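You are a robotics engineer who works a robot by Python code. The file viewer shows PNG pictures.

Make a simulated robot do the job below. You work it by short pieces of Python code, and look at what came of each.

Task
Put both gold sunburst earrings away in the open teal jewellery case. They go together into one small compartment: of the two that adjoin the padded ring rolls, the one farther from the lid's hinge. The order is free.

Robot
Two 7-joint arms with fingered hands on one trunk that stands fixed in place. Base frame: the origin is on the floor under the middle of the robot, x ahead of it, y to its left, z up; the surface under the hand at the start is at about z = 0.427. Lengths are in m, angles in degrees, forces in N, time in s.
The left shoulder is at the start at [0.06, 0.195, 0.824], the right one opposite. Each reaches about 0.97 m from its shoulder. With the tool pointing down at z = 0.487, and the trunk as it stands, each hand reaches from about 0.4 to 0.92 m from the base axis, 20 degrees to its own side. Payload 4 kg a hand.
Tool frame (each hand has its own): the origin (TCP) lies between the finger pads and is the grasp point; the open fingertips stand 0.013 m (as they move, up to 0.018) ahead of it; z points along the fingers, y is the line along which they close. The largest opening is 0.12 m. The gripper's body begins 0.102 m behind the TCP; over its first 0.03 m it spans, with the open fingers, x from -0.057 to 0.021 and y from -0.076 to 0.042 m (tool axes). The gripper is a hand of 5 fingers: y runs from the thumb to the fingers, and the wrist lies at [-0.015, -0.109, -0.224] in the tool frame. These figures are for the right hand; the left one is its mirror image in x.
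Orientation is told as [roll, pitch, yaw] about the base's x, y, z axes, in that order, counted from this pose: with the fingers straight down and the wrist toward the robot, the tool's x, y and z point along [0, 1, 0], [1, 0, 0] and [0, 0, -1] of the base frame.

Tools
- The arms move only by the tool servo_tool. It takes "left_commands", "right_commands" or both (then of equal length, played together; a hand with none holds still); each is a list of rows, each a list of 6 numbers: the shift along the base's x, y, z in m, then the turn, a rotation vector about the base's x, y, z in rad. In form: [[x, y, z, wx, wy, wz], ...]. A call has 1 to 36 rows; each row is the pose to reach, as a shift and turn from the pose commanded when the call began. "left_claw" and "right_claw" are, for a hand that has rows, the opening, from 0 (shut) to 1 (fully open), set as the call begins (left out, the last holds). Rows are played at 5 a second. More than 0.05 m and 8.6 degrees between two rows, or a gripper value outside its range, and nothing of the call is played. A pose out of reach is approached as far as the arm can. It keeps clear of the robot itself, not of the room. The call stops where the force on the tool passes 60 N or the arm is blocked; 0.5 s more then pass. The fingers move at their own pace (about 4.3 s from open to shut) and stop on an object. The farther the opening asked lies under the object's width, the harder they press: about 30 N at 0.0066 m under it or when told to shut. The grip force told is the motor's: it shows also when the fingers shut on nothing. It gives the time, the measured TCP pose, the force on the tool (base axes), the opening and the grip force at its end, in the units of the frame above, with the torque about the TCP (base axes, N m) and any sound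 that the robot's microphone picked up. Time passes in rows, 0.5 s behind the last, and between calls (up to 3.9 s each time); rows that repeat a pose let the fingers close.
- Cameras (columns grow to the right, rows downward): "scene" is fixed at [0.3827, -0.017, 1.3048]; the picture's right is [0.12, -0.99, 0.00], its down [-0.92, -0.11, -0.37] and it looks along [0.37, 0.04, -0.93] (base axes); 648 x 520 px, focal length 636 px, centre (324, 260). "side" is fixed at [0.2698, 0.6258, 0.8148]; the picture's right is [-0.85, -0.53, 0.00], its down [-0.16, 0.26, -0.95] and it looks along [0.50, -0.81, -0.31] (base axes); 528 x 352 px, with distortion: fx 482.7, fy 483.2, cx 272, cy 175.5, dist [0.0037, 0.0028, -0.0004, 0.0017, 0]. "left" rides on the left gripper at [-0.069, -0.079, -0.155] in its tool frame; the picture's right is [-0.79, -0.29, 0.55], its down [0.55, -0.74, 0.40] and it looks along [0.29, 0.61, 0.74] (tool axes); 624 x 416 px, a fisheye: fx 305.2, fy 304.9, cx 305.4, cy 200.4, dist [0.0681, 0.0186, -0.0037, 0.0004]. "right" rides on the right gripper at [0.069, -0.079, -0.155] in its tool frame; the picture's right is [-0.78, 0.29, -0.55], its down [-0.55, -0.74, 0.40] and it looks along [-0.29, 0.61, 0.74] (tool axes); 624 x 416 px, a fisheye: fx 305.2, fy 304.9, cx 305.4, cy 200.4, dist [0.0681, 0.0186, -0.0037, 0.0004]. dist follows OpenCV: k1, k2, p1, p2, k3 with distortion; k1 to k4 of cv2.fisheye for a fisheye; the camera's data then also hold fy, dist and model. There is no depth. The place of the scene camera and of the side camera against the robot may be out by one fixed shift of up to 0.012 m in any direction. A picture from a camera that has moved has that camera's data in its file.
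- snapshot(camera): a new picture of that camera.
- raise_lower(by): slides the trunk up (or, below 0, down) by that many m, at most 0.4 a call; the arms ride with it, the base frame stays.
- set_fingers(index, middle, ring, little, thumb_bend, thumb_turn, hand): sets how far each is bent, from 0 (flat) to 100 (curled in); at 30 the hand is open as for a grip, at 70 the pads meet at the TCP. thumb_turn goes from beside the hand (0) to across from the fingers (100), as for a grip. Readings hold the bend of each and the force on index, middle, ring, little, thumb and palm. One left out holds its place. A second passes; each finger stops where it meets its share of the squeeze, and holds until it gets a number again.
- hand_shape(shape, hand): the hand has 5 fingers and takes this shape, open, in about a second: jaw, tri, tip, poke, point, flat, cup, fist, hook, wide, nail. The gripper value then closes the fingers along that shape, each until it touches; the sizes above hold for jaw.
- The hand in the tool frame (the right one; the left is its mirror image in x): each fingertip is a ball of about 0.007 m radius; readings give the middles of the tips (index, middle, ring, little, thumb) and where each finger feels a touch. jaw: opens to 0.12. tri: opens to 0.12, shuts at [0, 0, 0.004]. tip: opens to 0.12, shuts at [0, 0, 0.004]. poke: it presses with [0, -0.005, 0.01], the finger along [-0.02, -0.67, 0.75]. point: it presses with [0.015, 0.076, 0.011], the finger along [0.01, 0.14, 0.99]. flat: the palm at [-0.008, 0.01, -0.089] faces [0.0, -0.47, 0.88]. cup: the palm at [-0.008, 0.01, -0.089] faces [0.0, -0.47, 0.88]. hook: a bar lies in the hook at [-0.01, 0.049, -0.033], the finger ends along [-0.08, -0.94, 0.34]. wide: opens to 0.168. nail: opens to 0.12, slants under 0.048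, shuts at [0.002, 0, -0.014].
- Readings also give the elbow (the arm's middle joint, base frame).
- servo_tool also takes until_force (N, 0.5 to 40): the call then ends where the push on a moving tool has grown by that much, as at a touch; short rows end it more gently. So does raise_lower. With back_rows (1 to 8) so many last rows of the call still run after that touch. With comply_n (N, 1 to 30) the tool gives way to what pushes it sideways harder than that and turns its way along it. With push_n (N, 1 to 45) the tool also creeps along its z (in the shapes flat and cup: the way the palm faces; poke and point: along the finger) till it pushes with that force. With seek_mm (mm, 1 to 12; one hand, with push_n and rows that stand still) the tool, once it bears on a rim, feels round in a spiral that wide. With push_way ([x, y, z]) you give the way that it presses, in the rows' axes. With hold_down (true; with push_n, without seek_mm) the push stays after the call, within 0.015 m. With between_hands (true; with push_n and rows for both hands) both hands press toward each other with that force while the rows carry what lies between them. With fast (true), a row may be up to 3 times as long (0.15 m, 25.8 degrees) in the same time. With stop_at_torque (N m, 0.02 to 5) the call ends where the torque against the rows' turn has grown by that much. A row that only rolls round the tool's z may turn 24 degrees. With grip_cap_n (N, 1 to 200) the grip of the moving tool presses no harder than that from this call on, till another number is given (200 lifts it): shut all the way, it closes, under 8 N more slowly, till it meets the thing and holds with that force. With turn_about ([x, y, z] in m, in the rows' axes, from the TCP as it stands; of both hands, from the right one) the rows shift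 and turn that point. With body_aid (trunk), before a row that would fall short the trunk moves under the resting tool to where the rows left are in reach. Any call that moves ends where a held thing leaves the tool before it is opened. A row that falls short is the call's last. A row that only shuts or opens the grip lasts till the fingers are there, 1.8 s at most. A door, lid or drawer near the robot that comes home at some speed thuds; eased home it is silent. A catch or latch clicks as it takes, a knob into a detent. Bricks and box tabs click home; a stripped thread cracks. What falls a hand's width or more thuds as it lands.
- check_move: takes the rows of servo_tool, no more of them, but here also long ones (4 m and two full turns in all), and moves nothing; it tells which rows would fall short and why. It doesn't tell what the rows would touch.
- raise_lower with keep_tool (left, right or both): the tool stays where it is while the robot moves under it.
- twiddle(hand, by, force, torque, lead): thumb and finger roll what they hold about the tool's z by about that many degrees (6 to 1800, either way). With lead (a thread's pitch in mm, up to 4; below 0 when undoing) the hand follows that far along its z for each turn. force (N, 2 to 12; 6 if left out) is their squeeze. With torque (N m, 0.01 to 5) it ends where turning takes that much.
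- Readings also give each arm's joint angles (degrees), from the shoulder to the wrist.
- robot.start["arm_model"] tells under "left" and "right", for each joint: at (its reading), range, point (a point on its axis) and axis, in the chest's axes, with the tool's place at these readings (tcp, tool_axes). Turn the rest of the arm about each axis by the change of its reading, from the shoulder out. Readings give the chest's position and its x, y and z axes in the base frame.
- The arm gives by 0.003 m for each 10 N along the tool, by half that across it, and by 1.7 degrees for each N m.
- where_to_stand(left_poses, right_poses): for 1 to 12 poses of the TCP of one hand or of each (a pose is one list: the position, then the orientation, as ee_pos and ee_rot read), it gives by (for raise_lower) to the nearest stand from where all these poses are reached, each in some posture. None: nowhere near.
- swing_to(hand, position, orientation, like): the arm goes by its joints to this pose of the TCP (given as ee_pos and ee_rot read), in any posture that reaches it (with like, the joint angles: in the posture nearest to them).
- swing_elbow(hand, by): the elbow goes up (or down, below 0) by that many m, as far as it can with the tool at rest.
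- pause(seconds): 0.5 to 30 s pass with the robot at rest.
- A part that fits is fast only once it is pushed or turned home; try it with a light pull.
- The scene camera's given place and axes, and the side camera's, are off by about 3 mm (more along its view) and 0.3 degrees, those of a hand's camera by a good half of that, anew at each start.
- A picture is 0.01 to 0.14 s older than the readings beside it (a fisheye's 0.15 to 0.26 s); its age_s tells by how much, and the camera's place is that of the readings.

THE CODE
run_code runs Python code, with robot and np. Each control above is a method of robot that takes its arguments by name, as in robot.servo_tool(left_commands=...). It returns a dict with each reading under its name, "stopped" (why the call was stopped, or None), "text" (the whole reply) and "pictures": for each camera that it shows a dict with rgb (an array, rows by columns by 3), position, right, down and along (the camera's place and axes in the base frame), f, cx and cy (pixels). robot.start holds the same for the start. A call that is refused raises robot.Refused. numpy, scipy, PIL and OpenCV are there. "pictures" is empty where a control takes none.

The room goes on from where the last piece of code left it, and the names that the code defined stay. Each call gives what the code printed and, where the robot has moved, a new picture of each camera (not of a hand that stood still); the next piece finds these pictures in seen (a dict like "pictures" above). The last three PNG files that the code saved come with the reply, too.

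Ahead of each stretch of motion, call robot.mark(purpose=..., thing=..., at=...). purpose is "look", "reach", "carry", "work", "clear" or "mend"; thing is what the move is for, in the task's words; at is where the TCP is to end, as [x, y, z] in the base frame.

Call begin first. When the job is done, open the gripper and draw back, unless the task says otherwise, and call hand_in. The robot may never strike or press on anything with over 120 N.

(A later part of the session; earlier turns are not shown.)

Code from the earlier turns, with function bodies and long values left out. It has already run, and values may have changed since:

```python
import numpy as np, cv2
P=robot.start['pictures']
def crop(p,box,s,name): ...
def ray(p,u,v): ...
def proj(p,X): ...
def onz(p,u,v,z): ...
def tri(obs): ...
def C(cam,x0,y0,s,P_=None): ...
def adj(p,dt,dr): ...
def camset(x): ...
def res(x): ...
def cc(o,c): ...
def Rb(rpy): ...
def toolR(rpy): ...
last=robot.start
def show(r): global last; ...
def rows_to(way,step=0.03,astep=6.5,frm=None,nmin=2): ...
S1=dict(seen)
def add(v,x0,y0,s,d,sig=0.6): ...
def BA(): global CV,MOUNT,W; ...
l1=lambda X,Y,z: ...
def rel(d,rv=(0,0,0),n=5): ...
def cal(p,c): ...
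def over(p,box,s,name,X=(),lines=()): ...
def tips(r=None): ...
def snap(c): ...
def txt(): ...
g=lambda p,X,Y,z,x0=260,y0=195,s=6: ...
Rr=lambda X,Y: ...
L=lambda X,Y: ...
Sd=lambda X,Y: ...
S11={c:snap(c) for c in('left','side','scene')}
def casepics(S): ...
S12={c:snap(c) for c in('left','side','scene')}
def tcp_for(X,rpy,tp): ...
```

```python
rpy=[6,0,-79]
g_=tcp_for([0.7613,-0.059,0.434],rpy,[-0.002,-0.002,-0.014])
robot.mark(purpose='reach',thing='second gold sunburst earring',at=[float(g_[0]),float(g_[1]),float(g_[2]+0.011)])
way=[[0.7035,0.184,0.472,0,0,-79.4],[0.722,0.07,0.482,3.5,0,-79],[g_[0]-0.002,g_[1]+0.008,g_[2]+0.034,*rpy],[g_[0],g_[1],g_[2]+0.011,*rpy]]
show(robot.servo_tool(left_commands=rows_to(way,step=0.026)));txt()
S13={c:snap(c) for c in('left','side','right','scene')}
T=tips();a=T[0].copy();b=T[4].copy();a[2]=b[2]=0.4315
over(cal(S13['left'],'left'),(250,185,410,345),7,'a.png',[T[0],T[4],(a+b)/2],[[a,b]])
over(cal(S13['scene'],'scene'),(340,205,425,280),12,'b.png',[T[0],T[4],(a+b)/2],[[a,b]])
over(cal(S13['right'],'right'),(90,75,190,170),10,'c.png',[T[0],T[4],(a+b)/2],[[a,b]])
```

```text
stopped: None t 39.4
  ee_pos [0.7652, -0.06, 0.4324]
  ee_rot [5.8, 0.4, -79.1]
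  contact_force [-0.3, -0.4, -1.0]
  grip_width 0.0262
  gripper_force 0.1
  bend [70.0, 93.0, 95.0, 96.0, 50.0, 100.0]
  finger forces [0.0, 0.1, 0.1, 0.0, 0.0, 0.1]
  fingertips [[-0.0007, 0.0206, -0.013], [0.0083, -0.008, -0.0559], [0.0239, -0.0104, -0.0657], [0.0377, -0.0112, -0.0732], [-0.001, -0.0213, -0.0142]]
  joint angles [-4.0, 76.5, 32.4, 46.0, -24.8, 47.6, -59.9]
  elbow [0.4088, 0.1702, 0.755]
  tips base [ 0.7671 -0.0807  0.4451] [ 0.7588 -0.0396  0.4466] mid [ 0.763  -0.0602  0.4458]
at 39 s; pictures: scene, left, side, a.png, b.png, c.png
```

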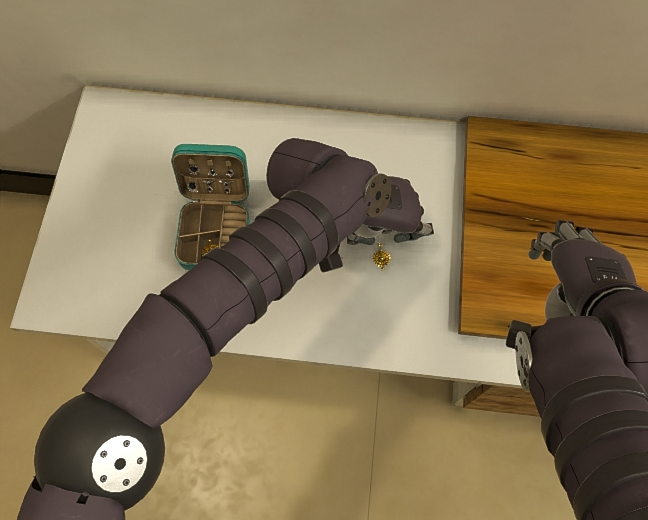

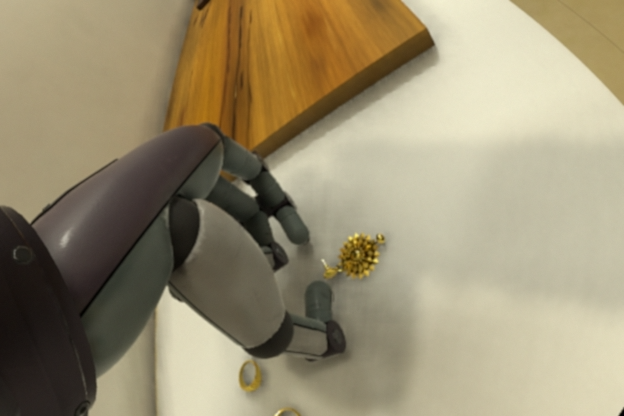

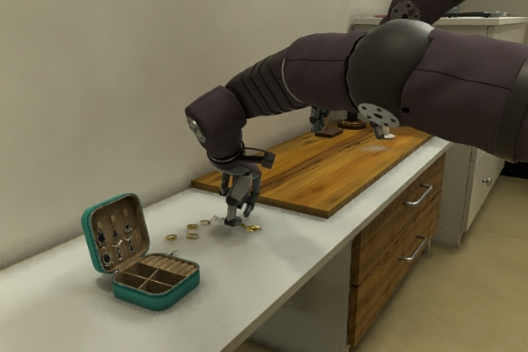

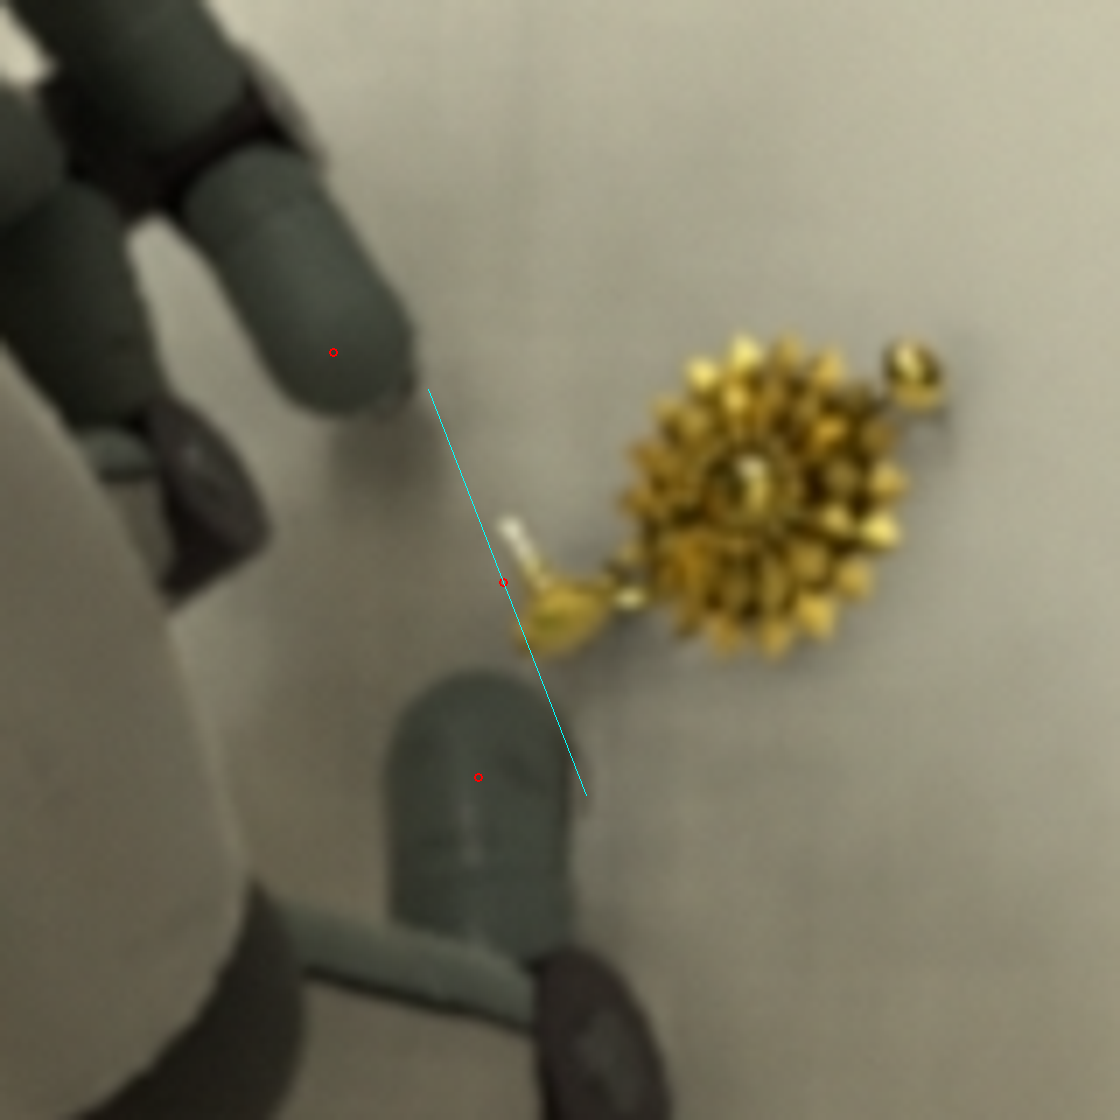

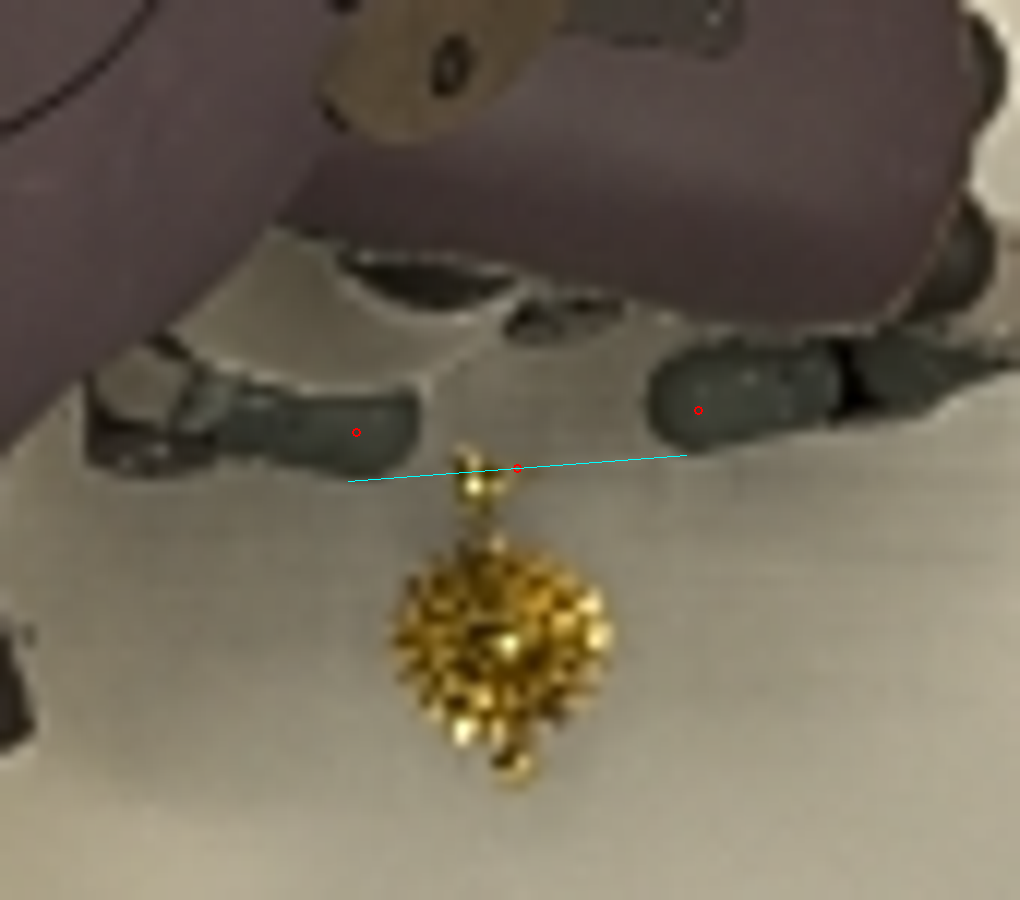

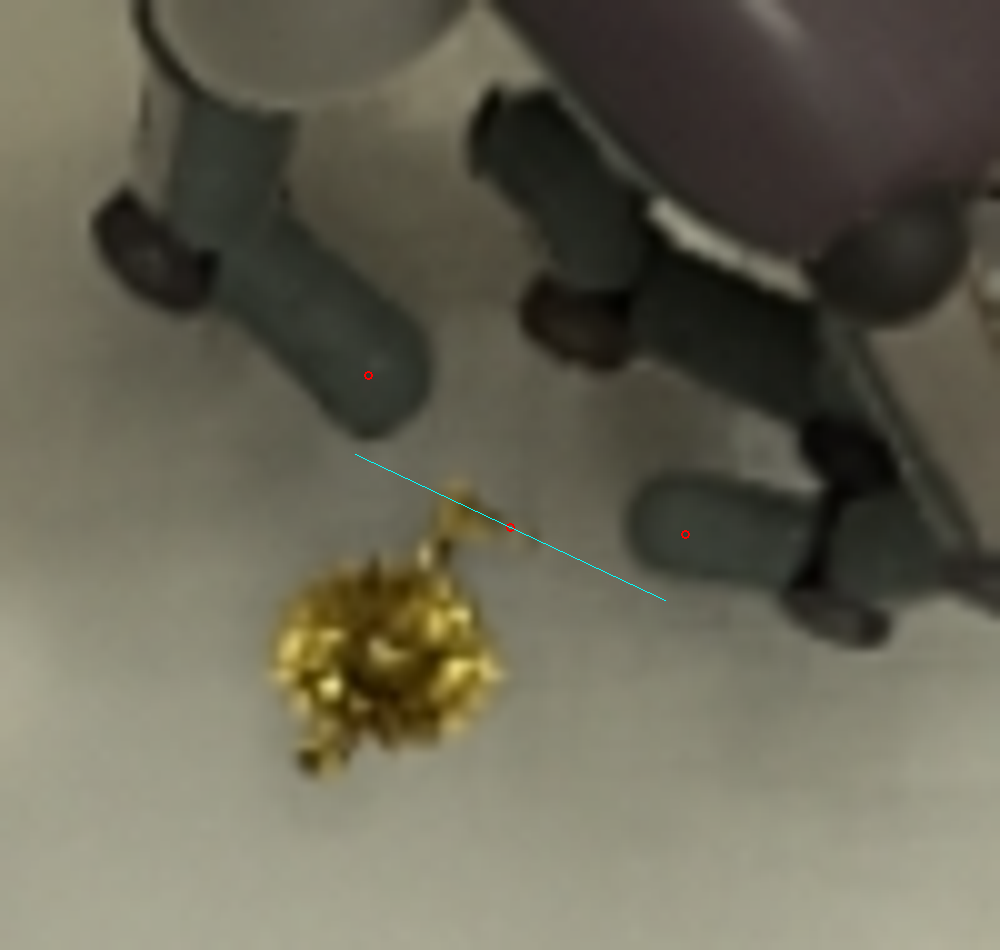

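```python
robot.mark(purpose='reach',thing='second gold sunburst earring',at=[0.764,-0.0605,0.421])
show(robot.servo_tool(left_commands=[[-0.0008,-0.0005,-0.003,0,0,0]]+[[-0.0008,-0.0005,-0.005,0,0,0]]*8,push_n=2.5,push_way=[0,0,-1]));txt()
def pinchpics():
    S={c:snap(c) for c in('left','side','right','scene')}
    T=tips();a=T[0].copy();b=T[4].copy();a[2]=b[2]=0.4315
    over(cal(S['left'],'left'),(250,185,410,345),7,'a.png',[T[0],T[4],(a+b)/2],[[a,b]])
    crop(S['scene'],(340,205,425,280),12,'b.png')
    crop(S['right'],(90,75,190,170),10,'c.png')
    return S
S14=pinchpics()
```

```text
stopped: None t 41.4
  ee_pos [0.7635, -0.0621, 0.4201]
  ee_rot [5.7, 0.3, -79.0]
  contact_force [1.1, 0.2, 2.5]
  grip_width 0.0265
  gripper_force 0.1
  bend [71.0, 93.0, 95.0, 96.0, 50.0, 100.0]
  finger forces [2.2, 0.0, 0.0, 0.1, 0.1, 0.0]
  fingertips [[-0.0009, 0.0206, -0.0139], [0.0083, -0.008, -0.0559], [0.0239, -0.0104, -0.0657], [0.0377, -0.0112, -0.0732], [-0.001, -0.0213, -0.0142]]
  joint angles [-3.7, 77.4, 32.3, 46.1, -24.8, 46.6, -60.2]
  elbow [0.4091, 0.1678, 0.7513]
  tips base [ 0.7652 -0.0828  0.4337] [ 0.7571 -0.0417  0.4342] mid [ 0.7611 -0.0623  0.434 ]
left_mean force: [0.17, 0.25, 0.82]
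left_touch: [[-0.0052, 0.0167, -0.0065], -, -, -, -]
at 41 s; pictures: scene, left, side, a.png, b.png, c.png
```

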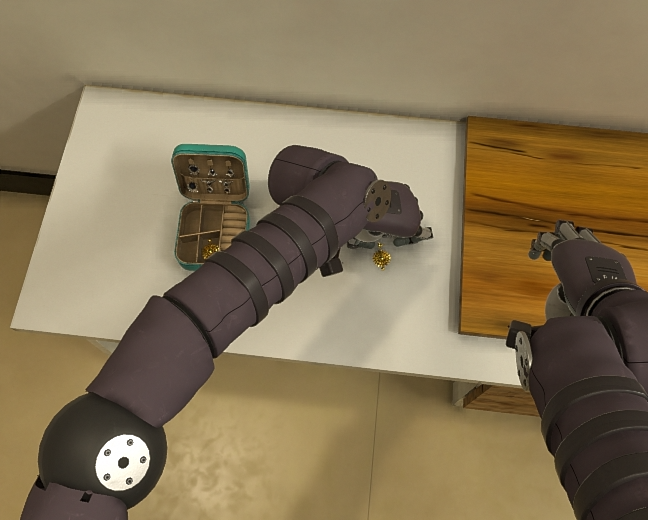

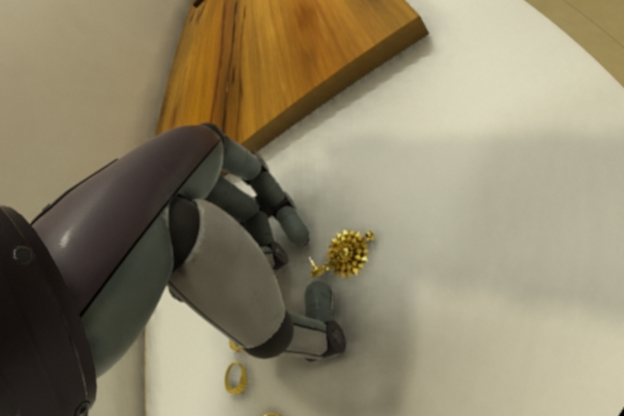

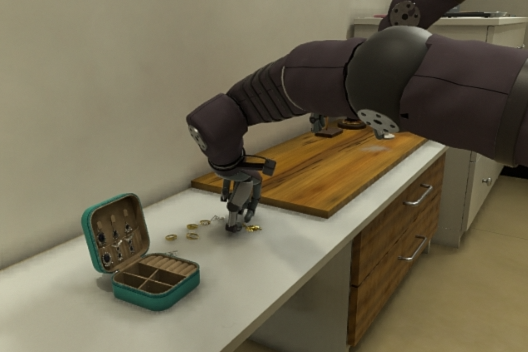

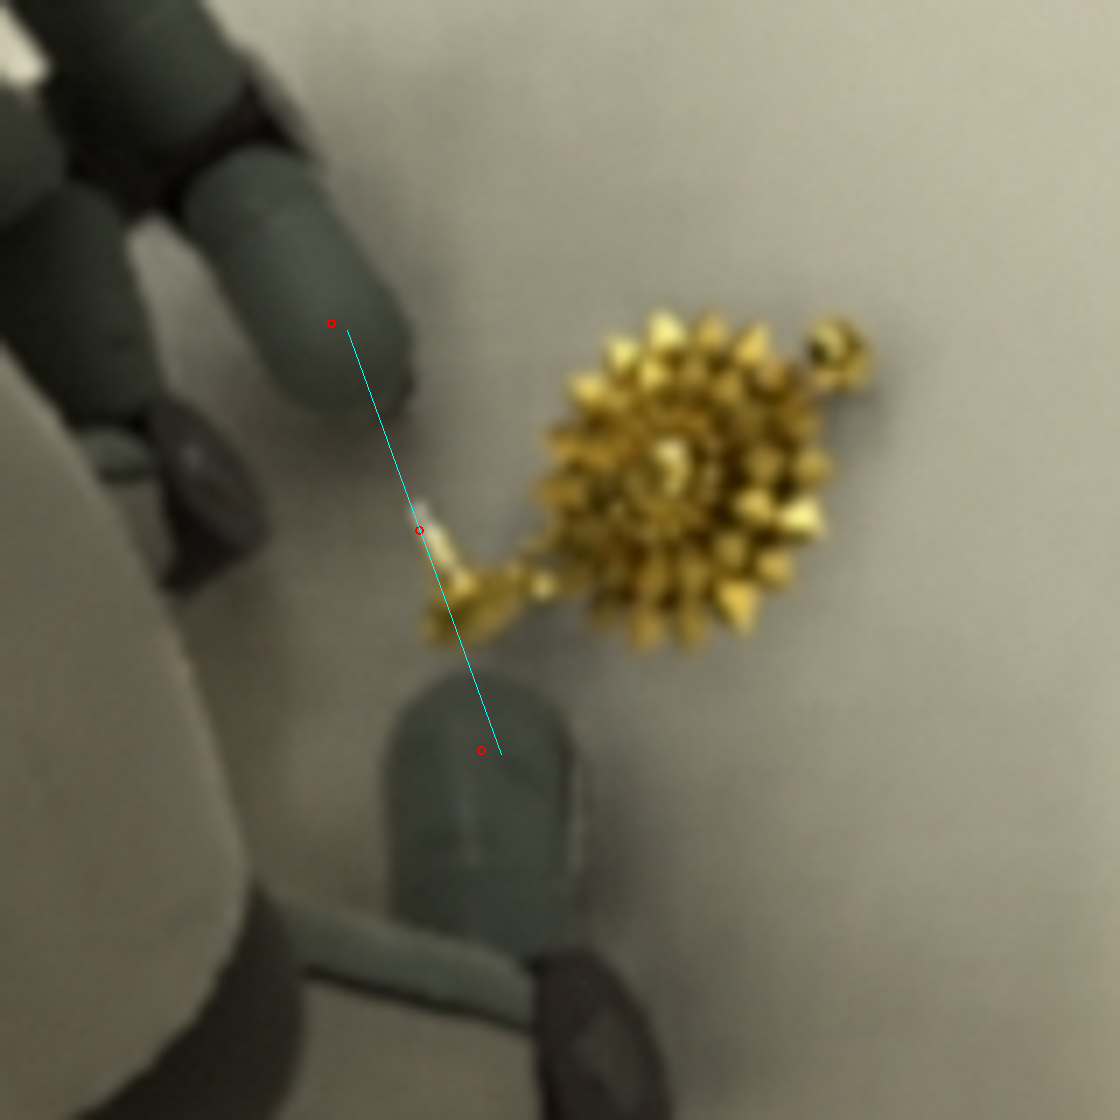

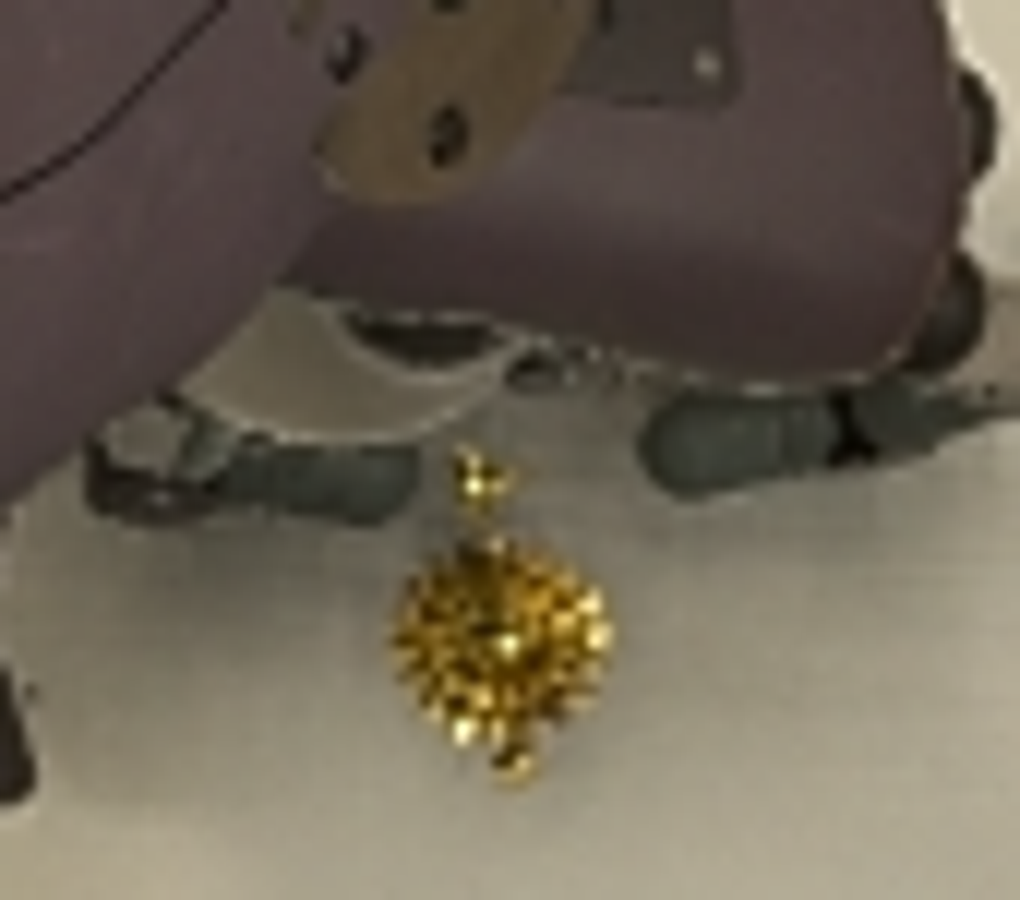

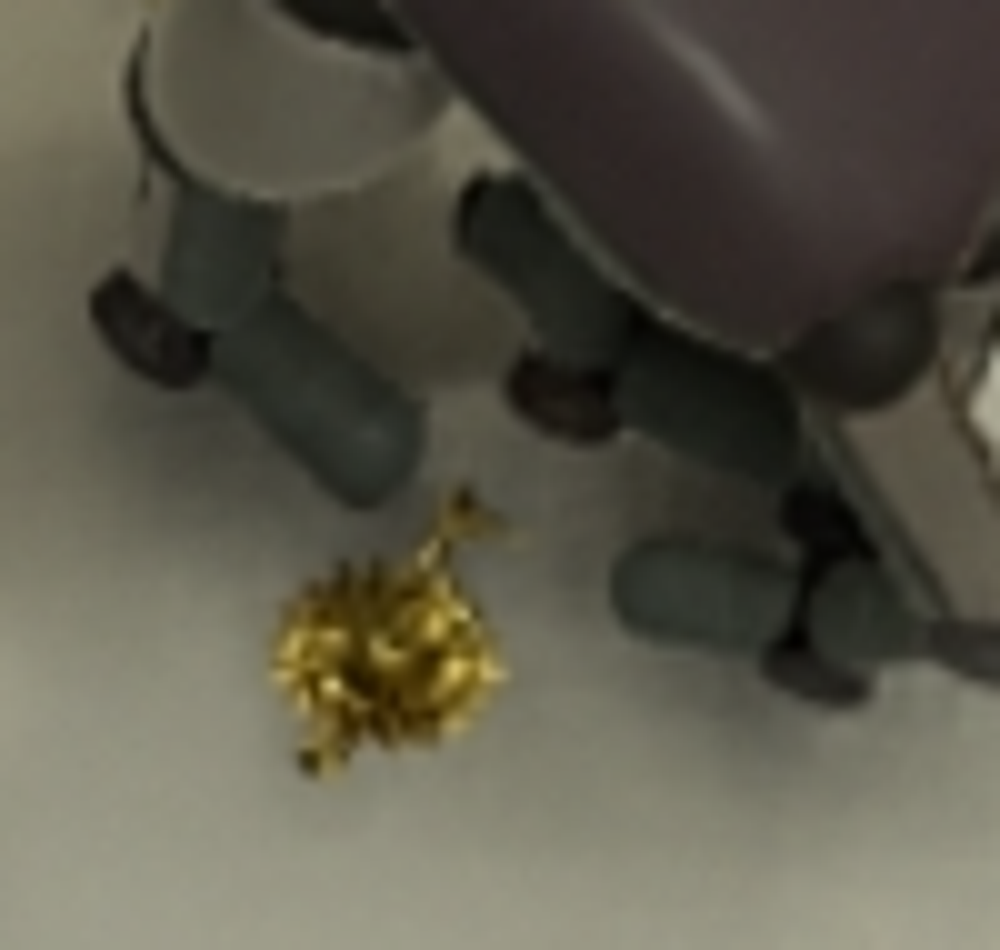

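```python
show(robot.servo_tool(left_commands=[[0]*6]*3,left_claw=0,grip_cap_n=4,push_n=2,push_way=[0,0,-1]));txt()
S15=pinchpics()
```

```text
stopped: None t 43.5
  ee_pos [0.7631, -0.0615, 0.4224]
  ee_rot [5.7, 0.3, -79.0]
  contact_force [-0.1, -2.0, 2.3]
  grip_width 0.0045
  gripper_force 4.0
  bend [74.0, 98.0, 100.0, 100.0, 53.0, 100.0]
  finger forces [10.2, 0.0, 0.0, 0.0, 4.0, 0.0]
  fingertips [[-0.0027, 0.0081, -0.0122], [0.0072, -0.006, -0.0648], [0.0235, -0.0077, -0.0748], [0.0373, -0.0089, -0.0803], [-0.001, -0.0128, -0.0144]]
  joint angles [-3.7, 77.3, 32.3, 46.2, -24.8, 46.6, -60.2]
  elbow [0.4062, 0.1722, 0.7524]
  tips base [ 0.7608 -0.0703  0.4342] [ 0.7583 -0.0495  0.4367] mid [ 0.7596 -0.0599  0.4355]
left_mean force: [-0.69, -0.45, 1.97]
left_touch: [[-0.0042, 0.006, -0.0062], -, -, -, [-0.002, -0.0069, -0.0091]]
at 43 s; pictures: scene, left, side, a.png, b.png, c.png
```

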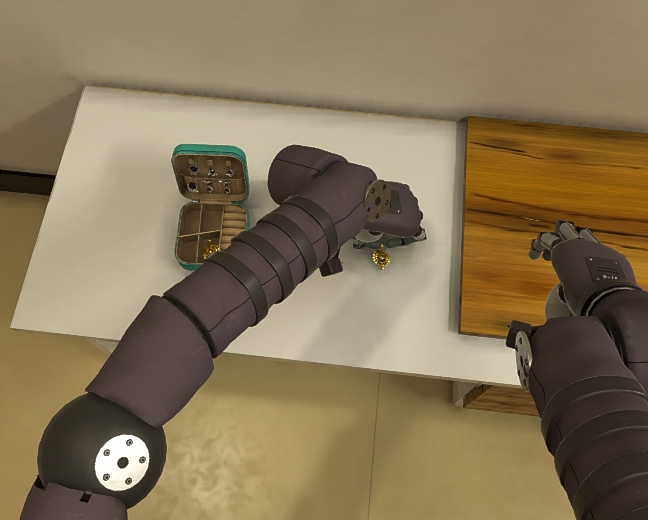

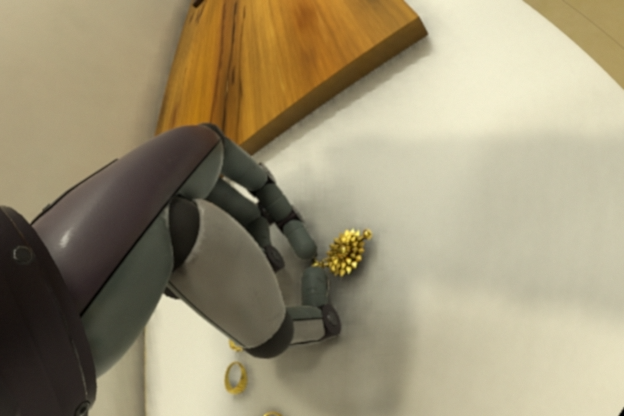

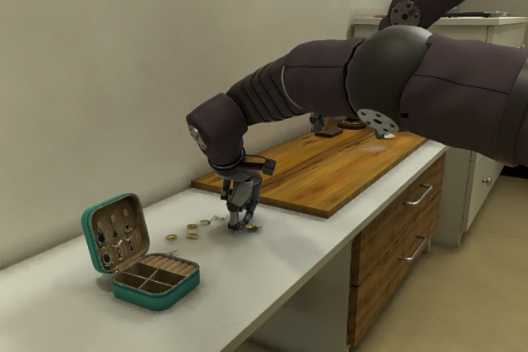

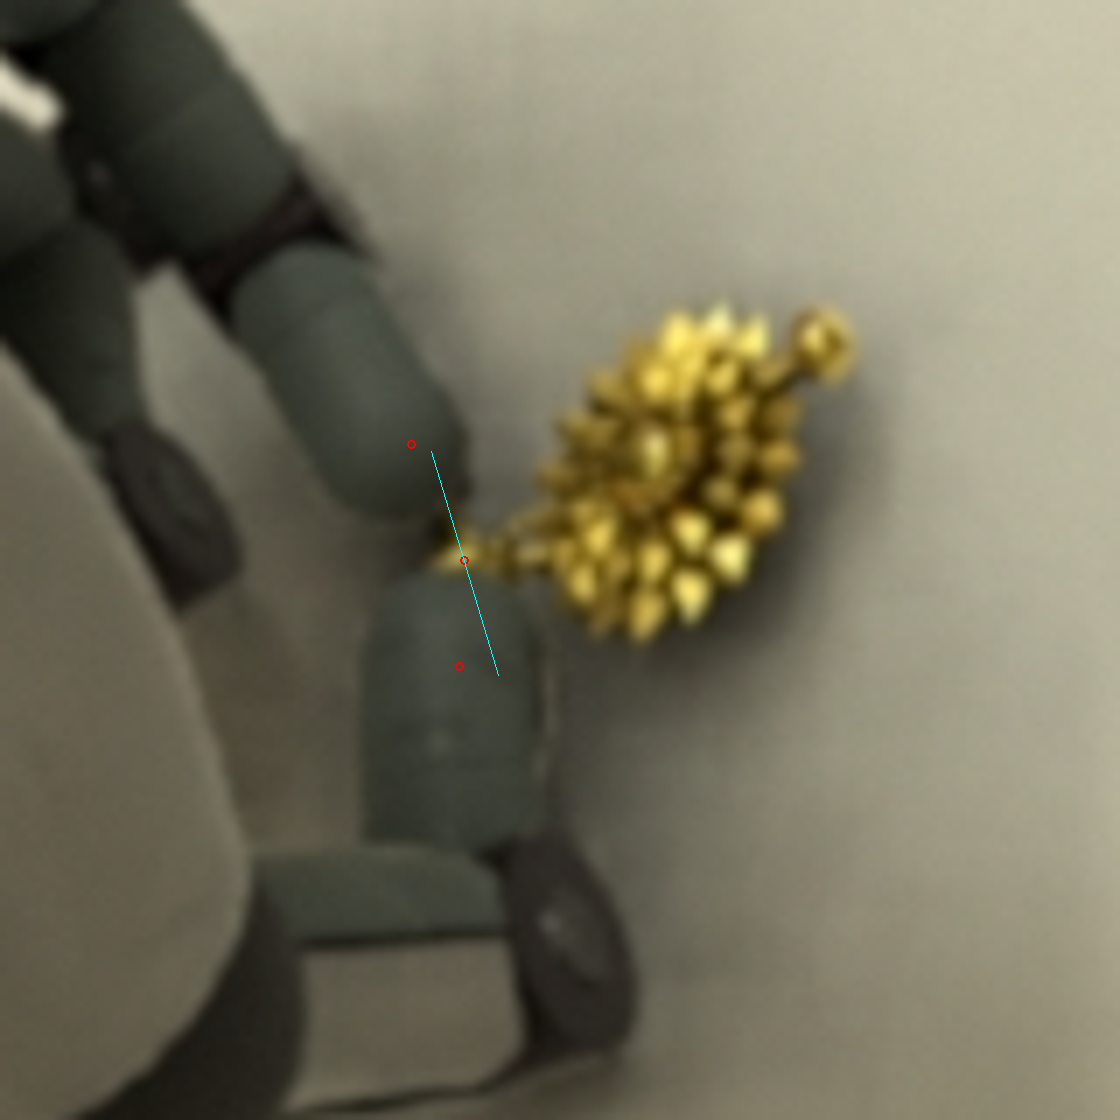

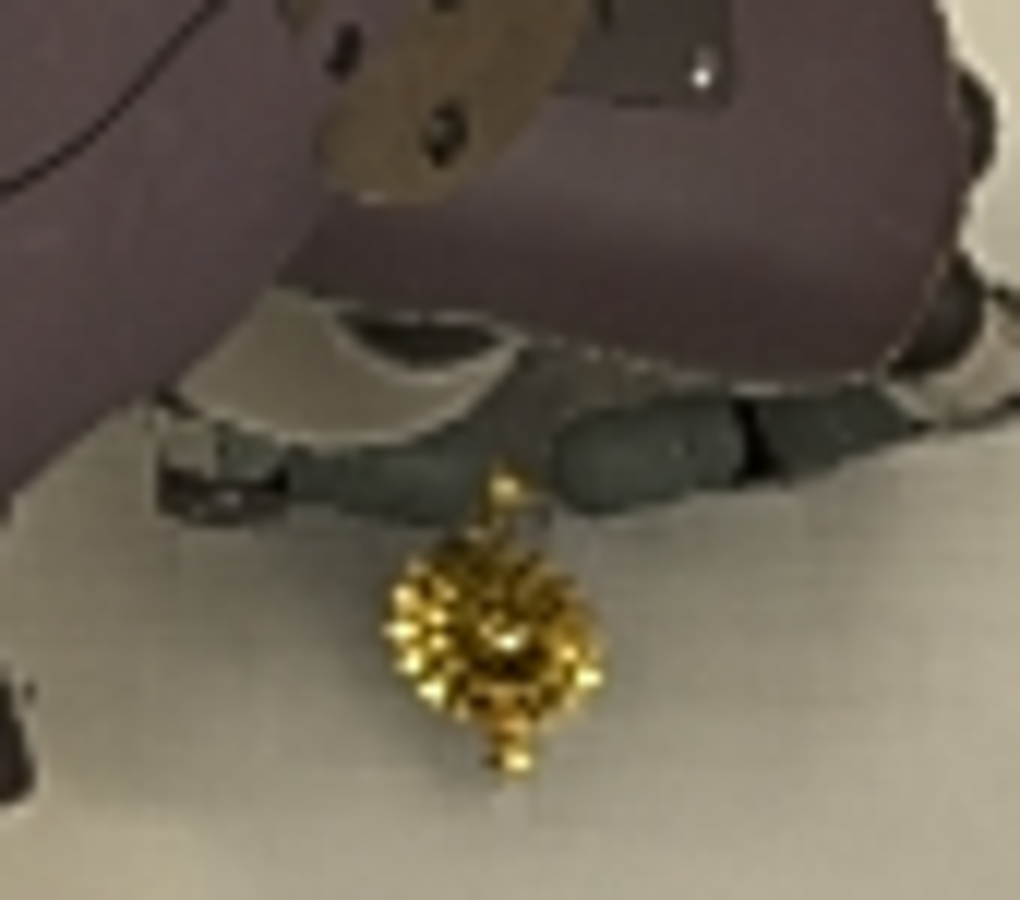

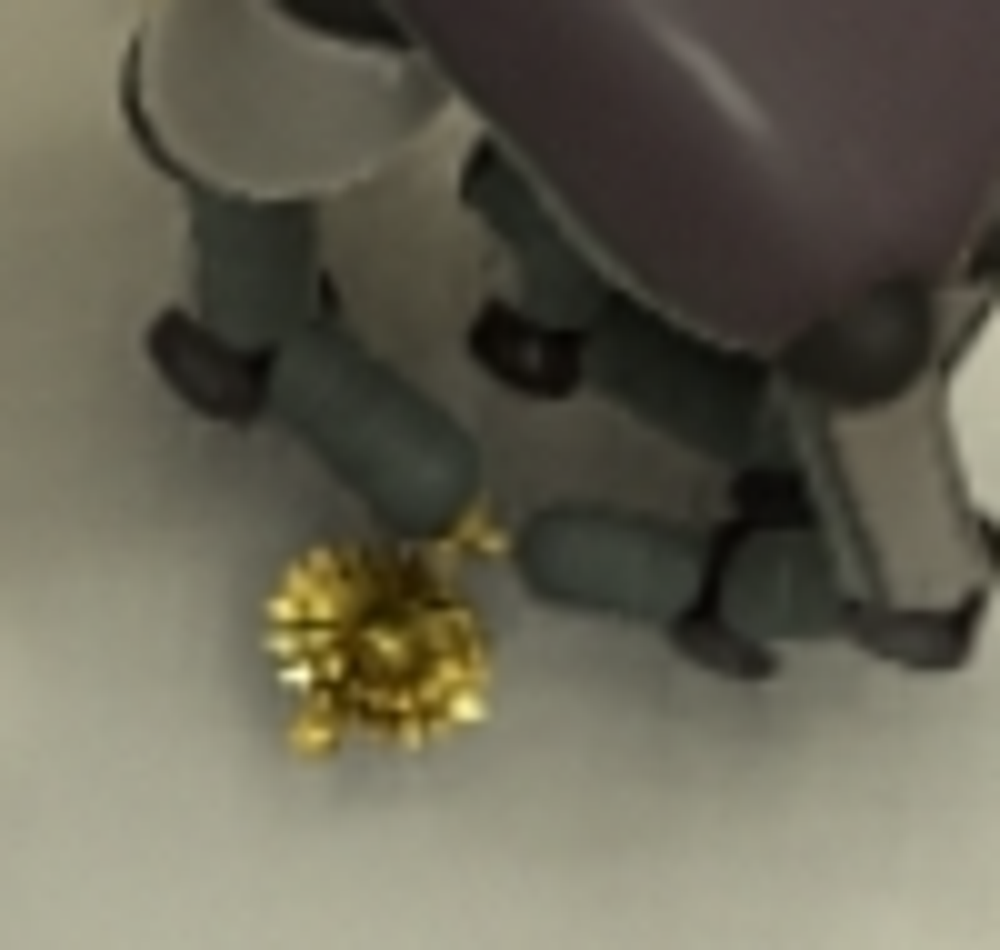

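```python
robot.mark(purpose='carry',thing='second gold sunburst earring',at=[0.763,-0.0615,0.456])
show(robot.servo_tool(left_commands=[[0,0,z,0,0,0] for z in(0.004,0.011,0.019,0.027,0.035)]));txt()
S16={c:snap(c) for c in('left','side','right','scene')}
crop(S16['left'],(250,185,410,345),7,'a.png')
crop(S16['side'],(205,180,295,250),11,'b.png')
crop(S16['right'],(90,55,190,150),10,'c.png')
```

```text
stopped: None t 45.6
  ee_pos [0.7638, -0.061, 0.4577]
  ee_rot [5.7, 0.3, -79.0]
  contact_force [0.2, -0.7, 0.4]
  grip_width 0.0042
  gripper_force 4.2
  bend [73.0, 98.0, 100.0, 100.0, 53.0, 100.0]
  finger forces [7.8, 0.0, 0.0, 0.0, 3.6, 0.0]
  fingertips [[-0.0014, 0.0087, -0.0118], [0.0072, -0.006, -0.0648], [0.0244, -0.0072, -0.0751], [0.0388, -0.0095, -0.081], [-0.001, -0.0128, -0.0144]]
  joint angles [-4.6, 74.2, 32.3, 47.1, -24.3, 48.6, -58.7]
  elbow [0.406, 0.1709, 0.7717]
  tips base [ 0.763  -0.0701  0.4693] [ 0.759 -0.049  0.472] mid [ 0.761  -0.0595  0.4706]
left_touch: [[-0.0036, 0.0052, -0.0053], -, -, -, [-0.0033, -0.007, -0.0073]]
at 46 s; pictures: scene, left, side, a.png, b.png, c.png
```

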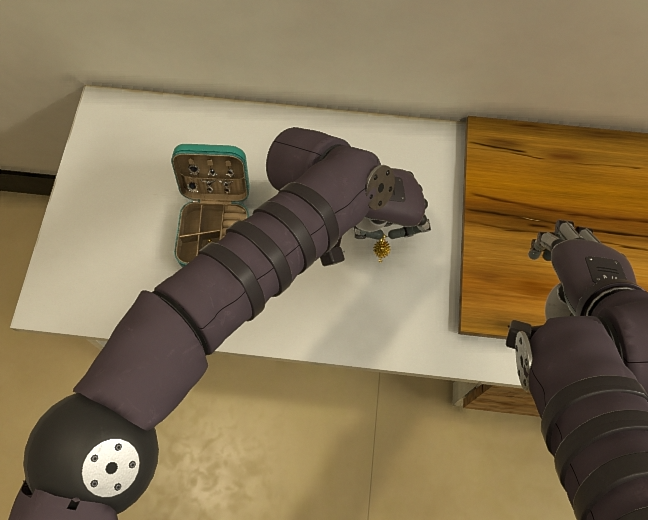

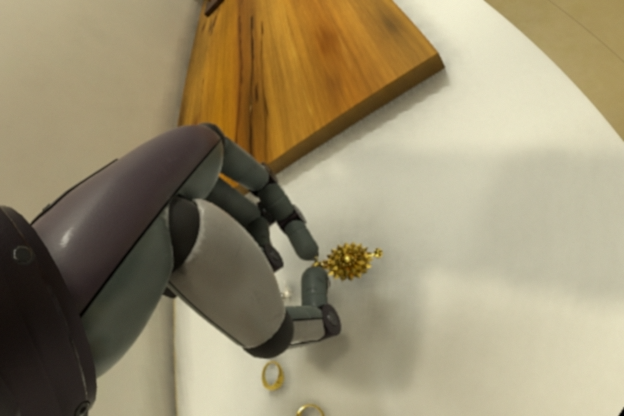

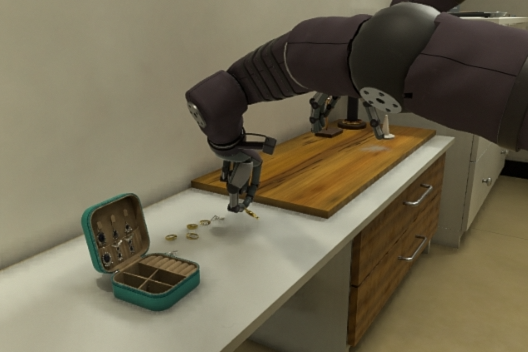

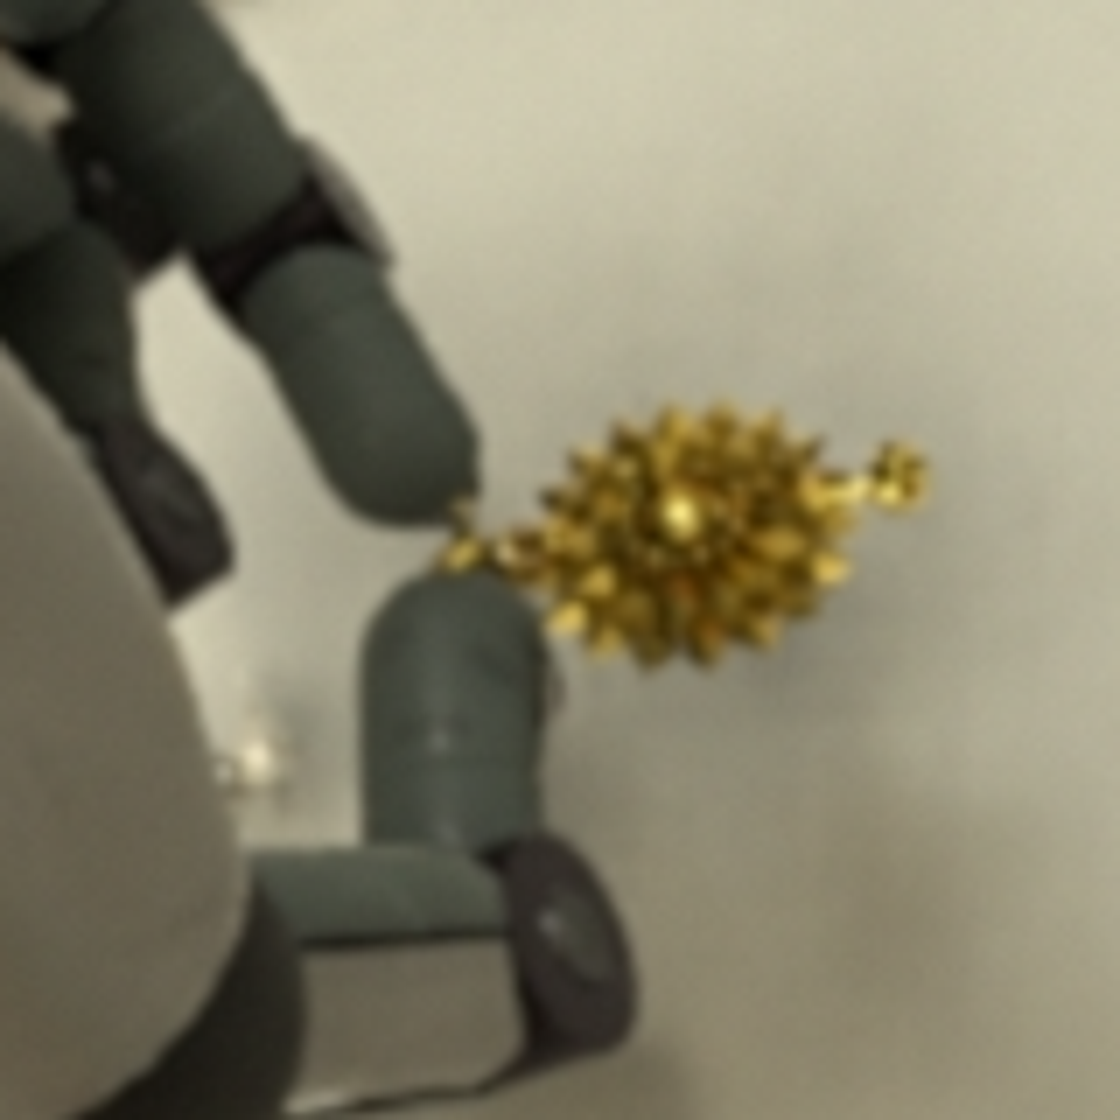

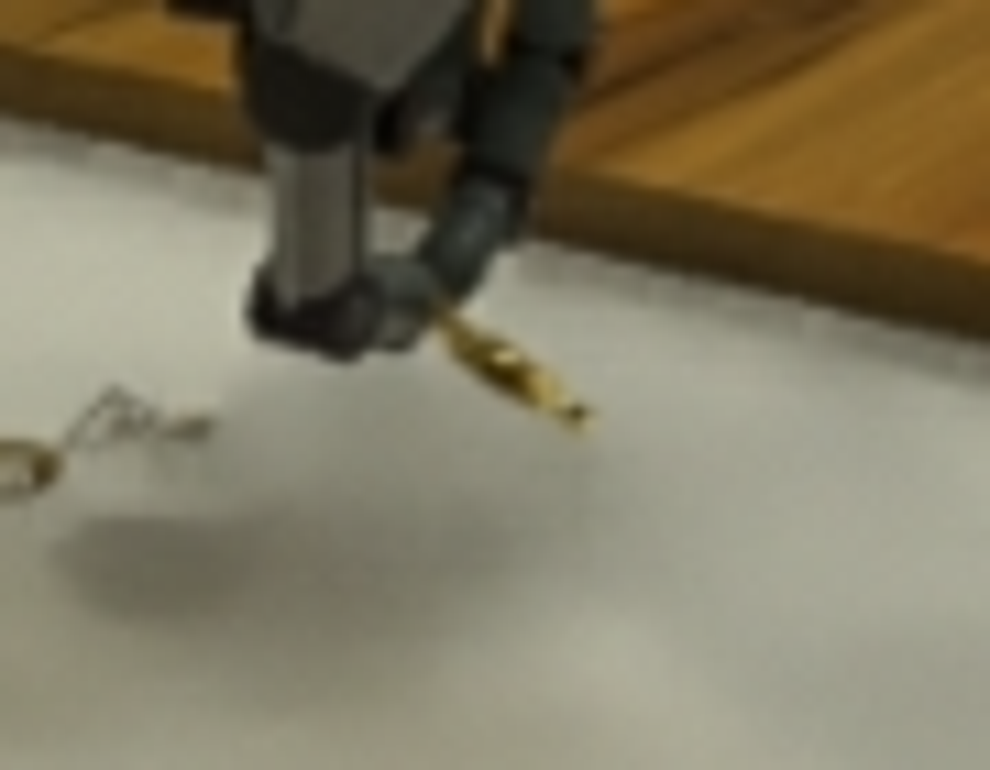

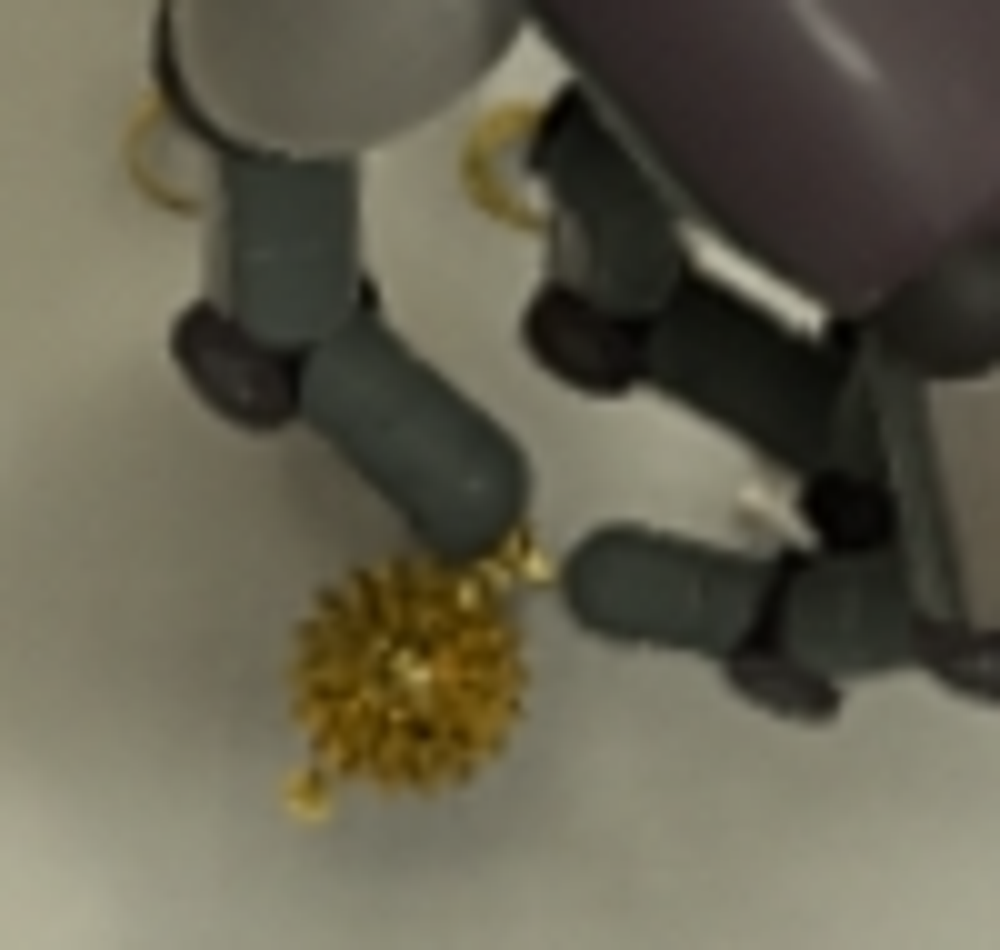

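```python
p=cal(S16['left'],'left');ps=cal(S16['side'],'side');prr=cal(S16['right'],'right')
L=lambda X,Y:(p,250+X/7-.5,185+Y/7-.5); Sd=lambda X,Y:(ps,205+X/11-.5,180+Y/11-.5); Rr=lambda X,Y:(prr,90+X/10-.5,55+Y/10-.5)
RT=toolR(last['left_ee_rot']);pt=np.array(last['left_ee_pos'])
E={};EB={}
for n,o in {'stud':[L(465,565),Rr(512,550)],'disc':[L(692,536),Sd(503,365),Rr(410,675)],'bead':[L(897,474),Sd(578,418),Rr(307,795)],'idx':[L(402,452),Sd(452,268),Rr(618,580)],'th':[L(453,660),Sd(395,298),Rr(465,485)]}.items():
    X,e=tri(o);EB[n]=X;E[n]=RT.T@(X-pt);print(n,X,e,'tool',E[n])
for d in (EB['stud']-EB['bead'],EB['disc']-EB['bead']): print(np.linalg.norm(d),np.degrees(np.arcsin(d[2]/np.linalg.norm(d))),np.degrees(np.arctan2(d[1],d[0])))
```

```text
stud [ 0.7577 -0.0582  0.4682] [0.0003, 0.0003] tool [-0.0044 -0.004  -0.011 ]
disc [ 0.7423 -0.0569  0.4593] [0.0009, 0.0005, 0.0005] tool [-0.0201 -0.0081 -0.0036]
bead [ 0.7262 -0.0565  0.4536] [0.001, 0.001, 0.0001] tool [-0.0363 -0.0116  0.0006]
idx [ 0.7618 -0.0696  0.469 ] [0.0006, 0.0001, 0.0005] tool [-0.0025  0.008  -0.0116]
th [ 0.7593 -0.0498  0.4707] [0.0007, 0.0004, 0.0004] tool [-0.001  -0.0119 -0.0131]
0.03473119804592429 25.007040267095984 -3.0155910204868452
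0.017087265213974665 19.734217660707486 -1.3598815039335923
at 46 s; pictures: none, as the robot has not moved
```

```python
ps1=cal(S1['side'],'side');R1=toolR([0.1,0.2,-2]);p1=np.array([0.7642,-0.0152,0.4665])
kn={}
for n,(X,Y,xt) in {'pip':(228,437,0.052),'pip_edge':(203,437,0.052),'mcp':(200,228,0.055),'mcp_edge':(183,228,0.055),'back':(225,165,0.05),'dip':(335,435,0.05)}.items():
    o,d=ray(ps1,170+X/8-.5,140+Y/8-.5);o=R1.T@(o-p1);d=R1.T@d;kn[n]=o+d*(xt-o[0])/d[0];print(n,kn[n])
# lid rim: plane through hinge line and top edge
h0=np.array([0.7895,0.195,0.4545]);ax=np.array([-np.sin(np.radians(5.5)),np.cos(np.radians(5.5)),0])
for lean in(12,15,18):
    up=np.array([np.sin(np.radians(lean))*np.cos(np.radians(5.5)),np.sin(np.radians(lean))*np.sin(np.radians(5.5)),np.cos(np.radians(lean))])
    if lean==15: lid=np.array([h0+ax*.048,h0+ax*.048+up*.1,h0-ax*.048+up*.1,h0-ax*.048,h0+ax*.048]);nl=np.cross(up,ax)
print(nl)
over(cal(P['side'],'side'),(70,180,220,320),7,'a.png',[],[lid]);over(cal(P['scene'],'scene'),(160,135,280,285),7,'b.png',[],[lid])
for rpy in([6,0,-71],[6,0,-76],[12,0,-73],[12,0,-76],[16,0,-75]):
    t=tcp_for([0.717,0.188,0.447],rpy,E['disc']);R=toolR(rpy)
    print(rpy,t,{n:round(float((t+R@v-h0)@nl),4) for n,v in kn.items()})
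    print('    ',{n:(t+R@v).round(4).tolist() for n,v in E.items()})
```

```text
pip [ 0.052   0.0203 -0.0508]
pip_edge [ 0.052   0.0276 -0.0493]
mcp [ 0.055   0.0223 -0.098 ]
mcp_edge [ 0.055   0.0271 -0.0972]
back [ 0.05    0.0189 -0.1111]
dip [ 0.05   -0.0083 -0.0564]
[-0.9615 -0.0926  0.2588]
[6, 0, -71] [0.7389 0.1869 0.4455] {'pip': 0.0134, 'pip_edge': 0.0112, 'mcp': 0.027, 'mcp_edge': 0.0257, 'back': 0.037, 'dip': 0.0237}
     {'stud': [0.7323, 0.1889, 0.456], 'disc': [0.717, 0.188, 0.447], 'bead': [0.7011, 0.1861, 0.4411], 'idx': [0.738, 0.1781, 0.4568], 'th': [0.7327, 0.1974, 0.4584]}
[6, 0, -76] [0.7387 0.185  0.4455] {'pip': 0.0147, 'pip_edge': 0.0131, 'mcp': 0.0285, 'mcp_edge': 0.0275, 'back': 0.0383, 'dip': 0.0226}
     {'stud': [0.7323, 0.1876, 0.456], 'disc': [0.717, 0.188, 0.447], 'bead': [0.701, 0.1875, 0.4411], 'idx': [0.737, 0.1764, 0.4568], 'th': [0.7335, 0.196, 0.4584]}
[12, 0, -73] [0.7389 0.1862 0.4476] {'pip': 0.0213, 'pip_edge': 0.0193, 'mcp': 0.0396, 'mcp_edge': 0.0383, 'back': 0.0505, 'dip': 0.0311}
     {'stud': [0.7314, 0.1881, 0.4575], 'disc': [0.717, 0.188, 0.447], 'bead': [0.7017, 0.1869, 0.4395], 'idx': [0.7366, 0.1771, 0.4585], 'th': [0.7318, 0.1965, 0.4602]}
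[12, 0, -76] [0.7387 0.185  0.4476] {'pip': 0.0222, 'pip_edge': 0.0205, 'mcp': 0.0406, 'mcp_edge': 0.0396, 'back': 0.0514, 'dip': 0.0306}
     {'stud': [0.7313, 0.1873, 0.4575], 'disc': [0.717, 0.188, 0.447], 'bead': [0.7016, 0.1877, 0.4395], 'idx': [0.736, 0.1761, 0.4585], 'th': [0.7323, 0.1957, 0.4602]}
[16, 0, -75] [0.7387 0.1854 0.4491] {'pip': 0.0272, 'pip_edge': 0.0252, 'mcp': 0.0485, 'mcp_edge': 0.0473, 'back': 0.0599, 'dip': 0.0363}
     {'stud': [0.7306, 0.1874, 0.4584], 'disc': [0.717, 0.188, 0.447], 'bead': [0.7022, 0.1876, 0.4385], 'idx': [0.7353, 0.1762, 0.4596], 'th': [0.7312, 0.1957, 0.4614]}
at 46 s; pictures: a.png, b.png
```

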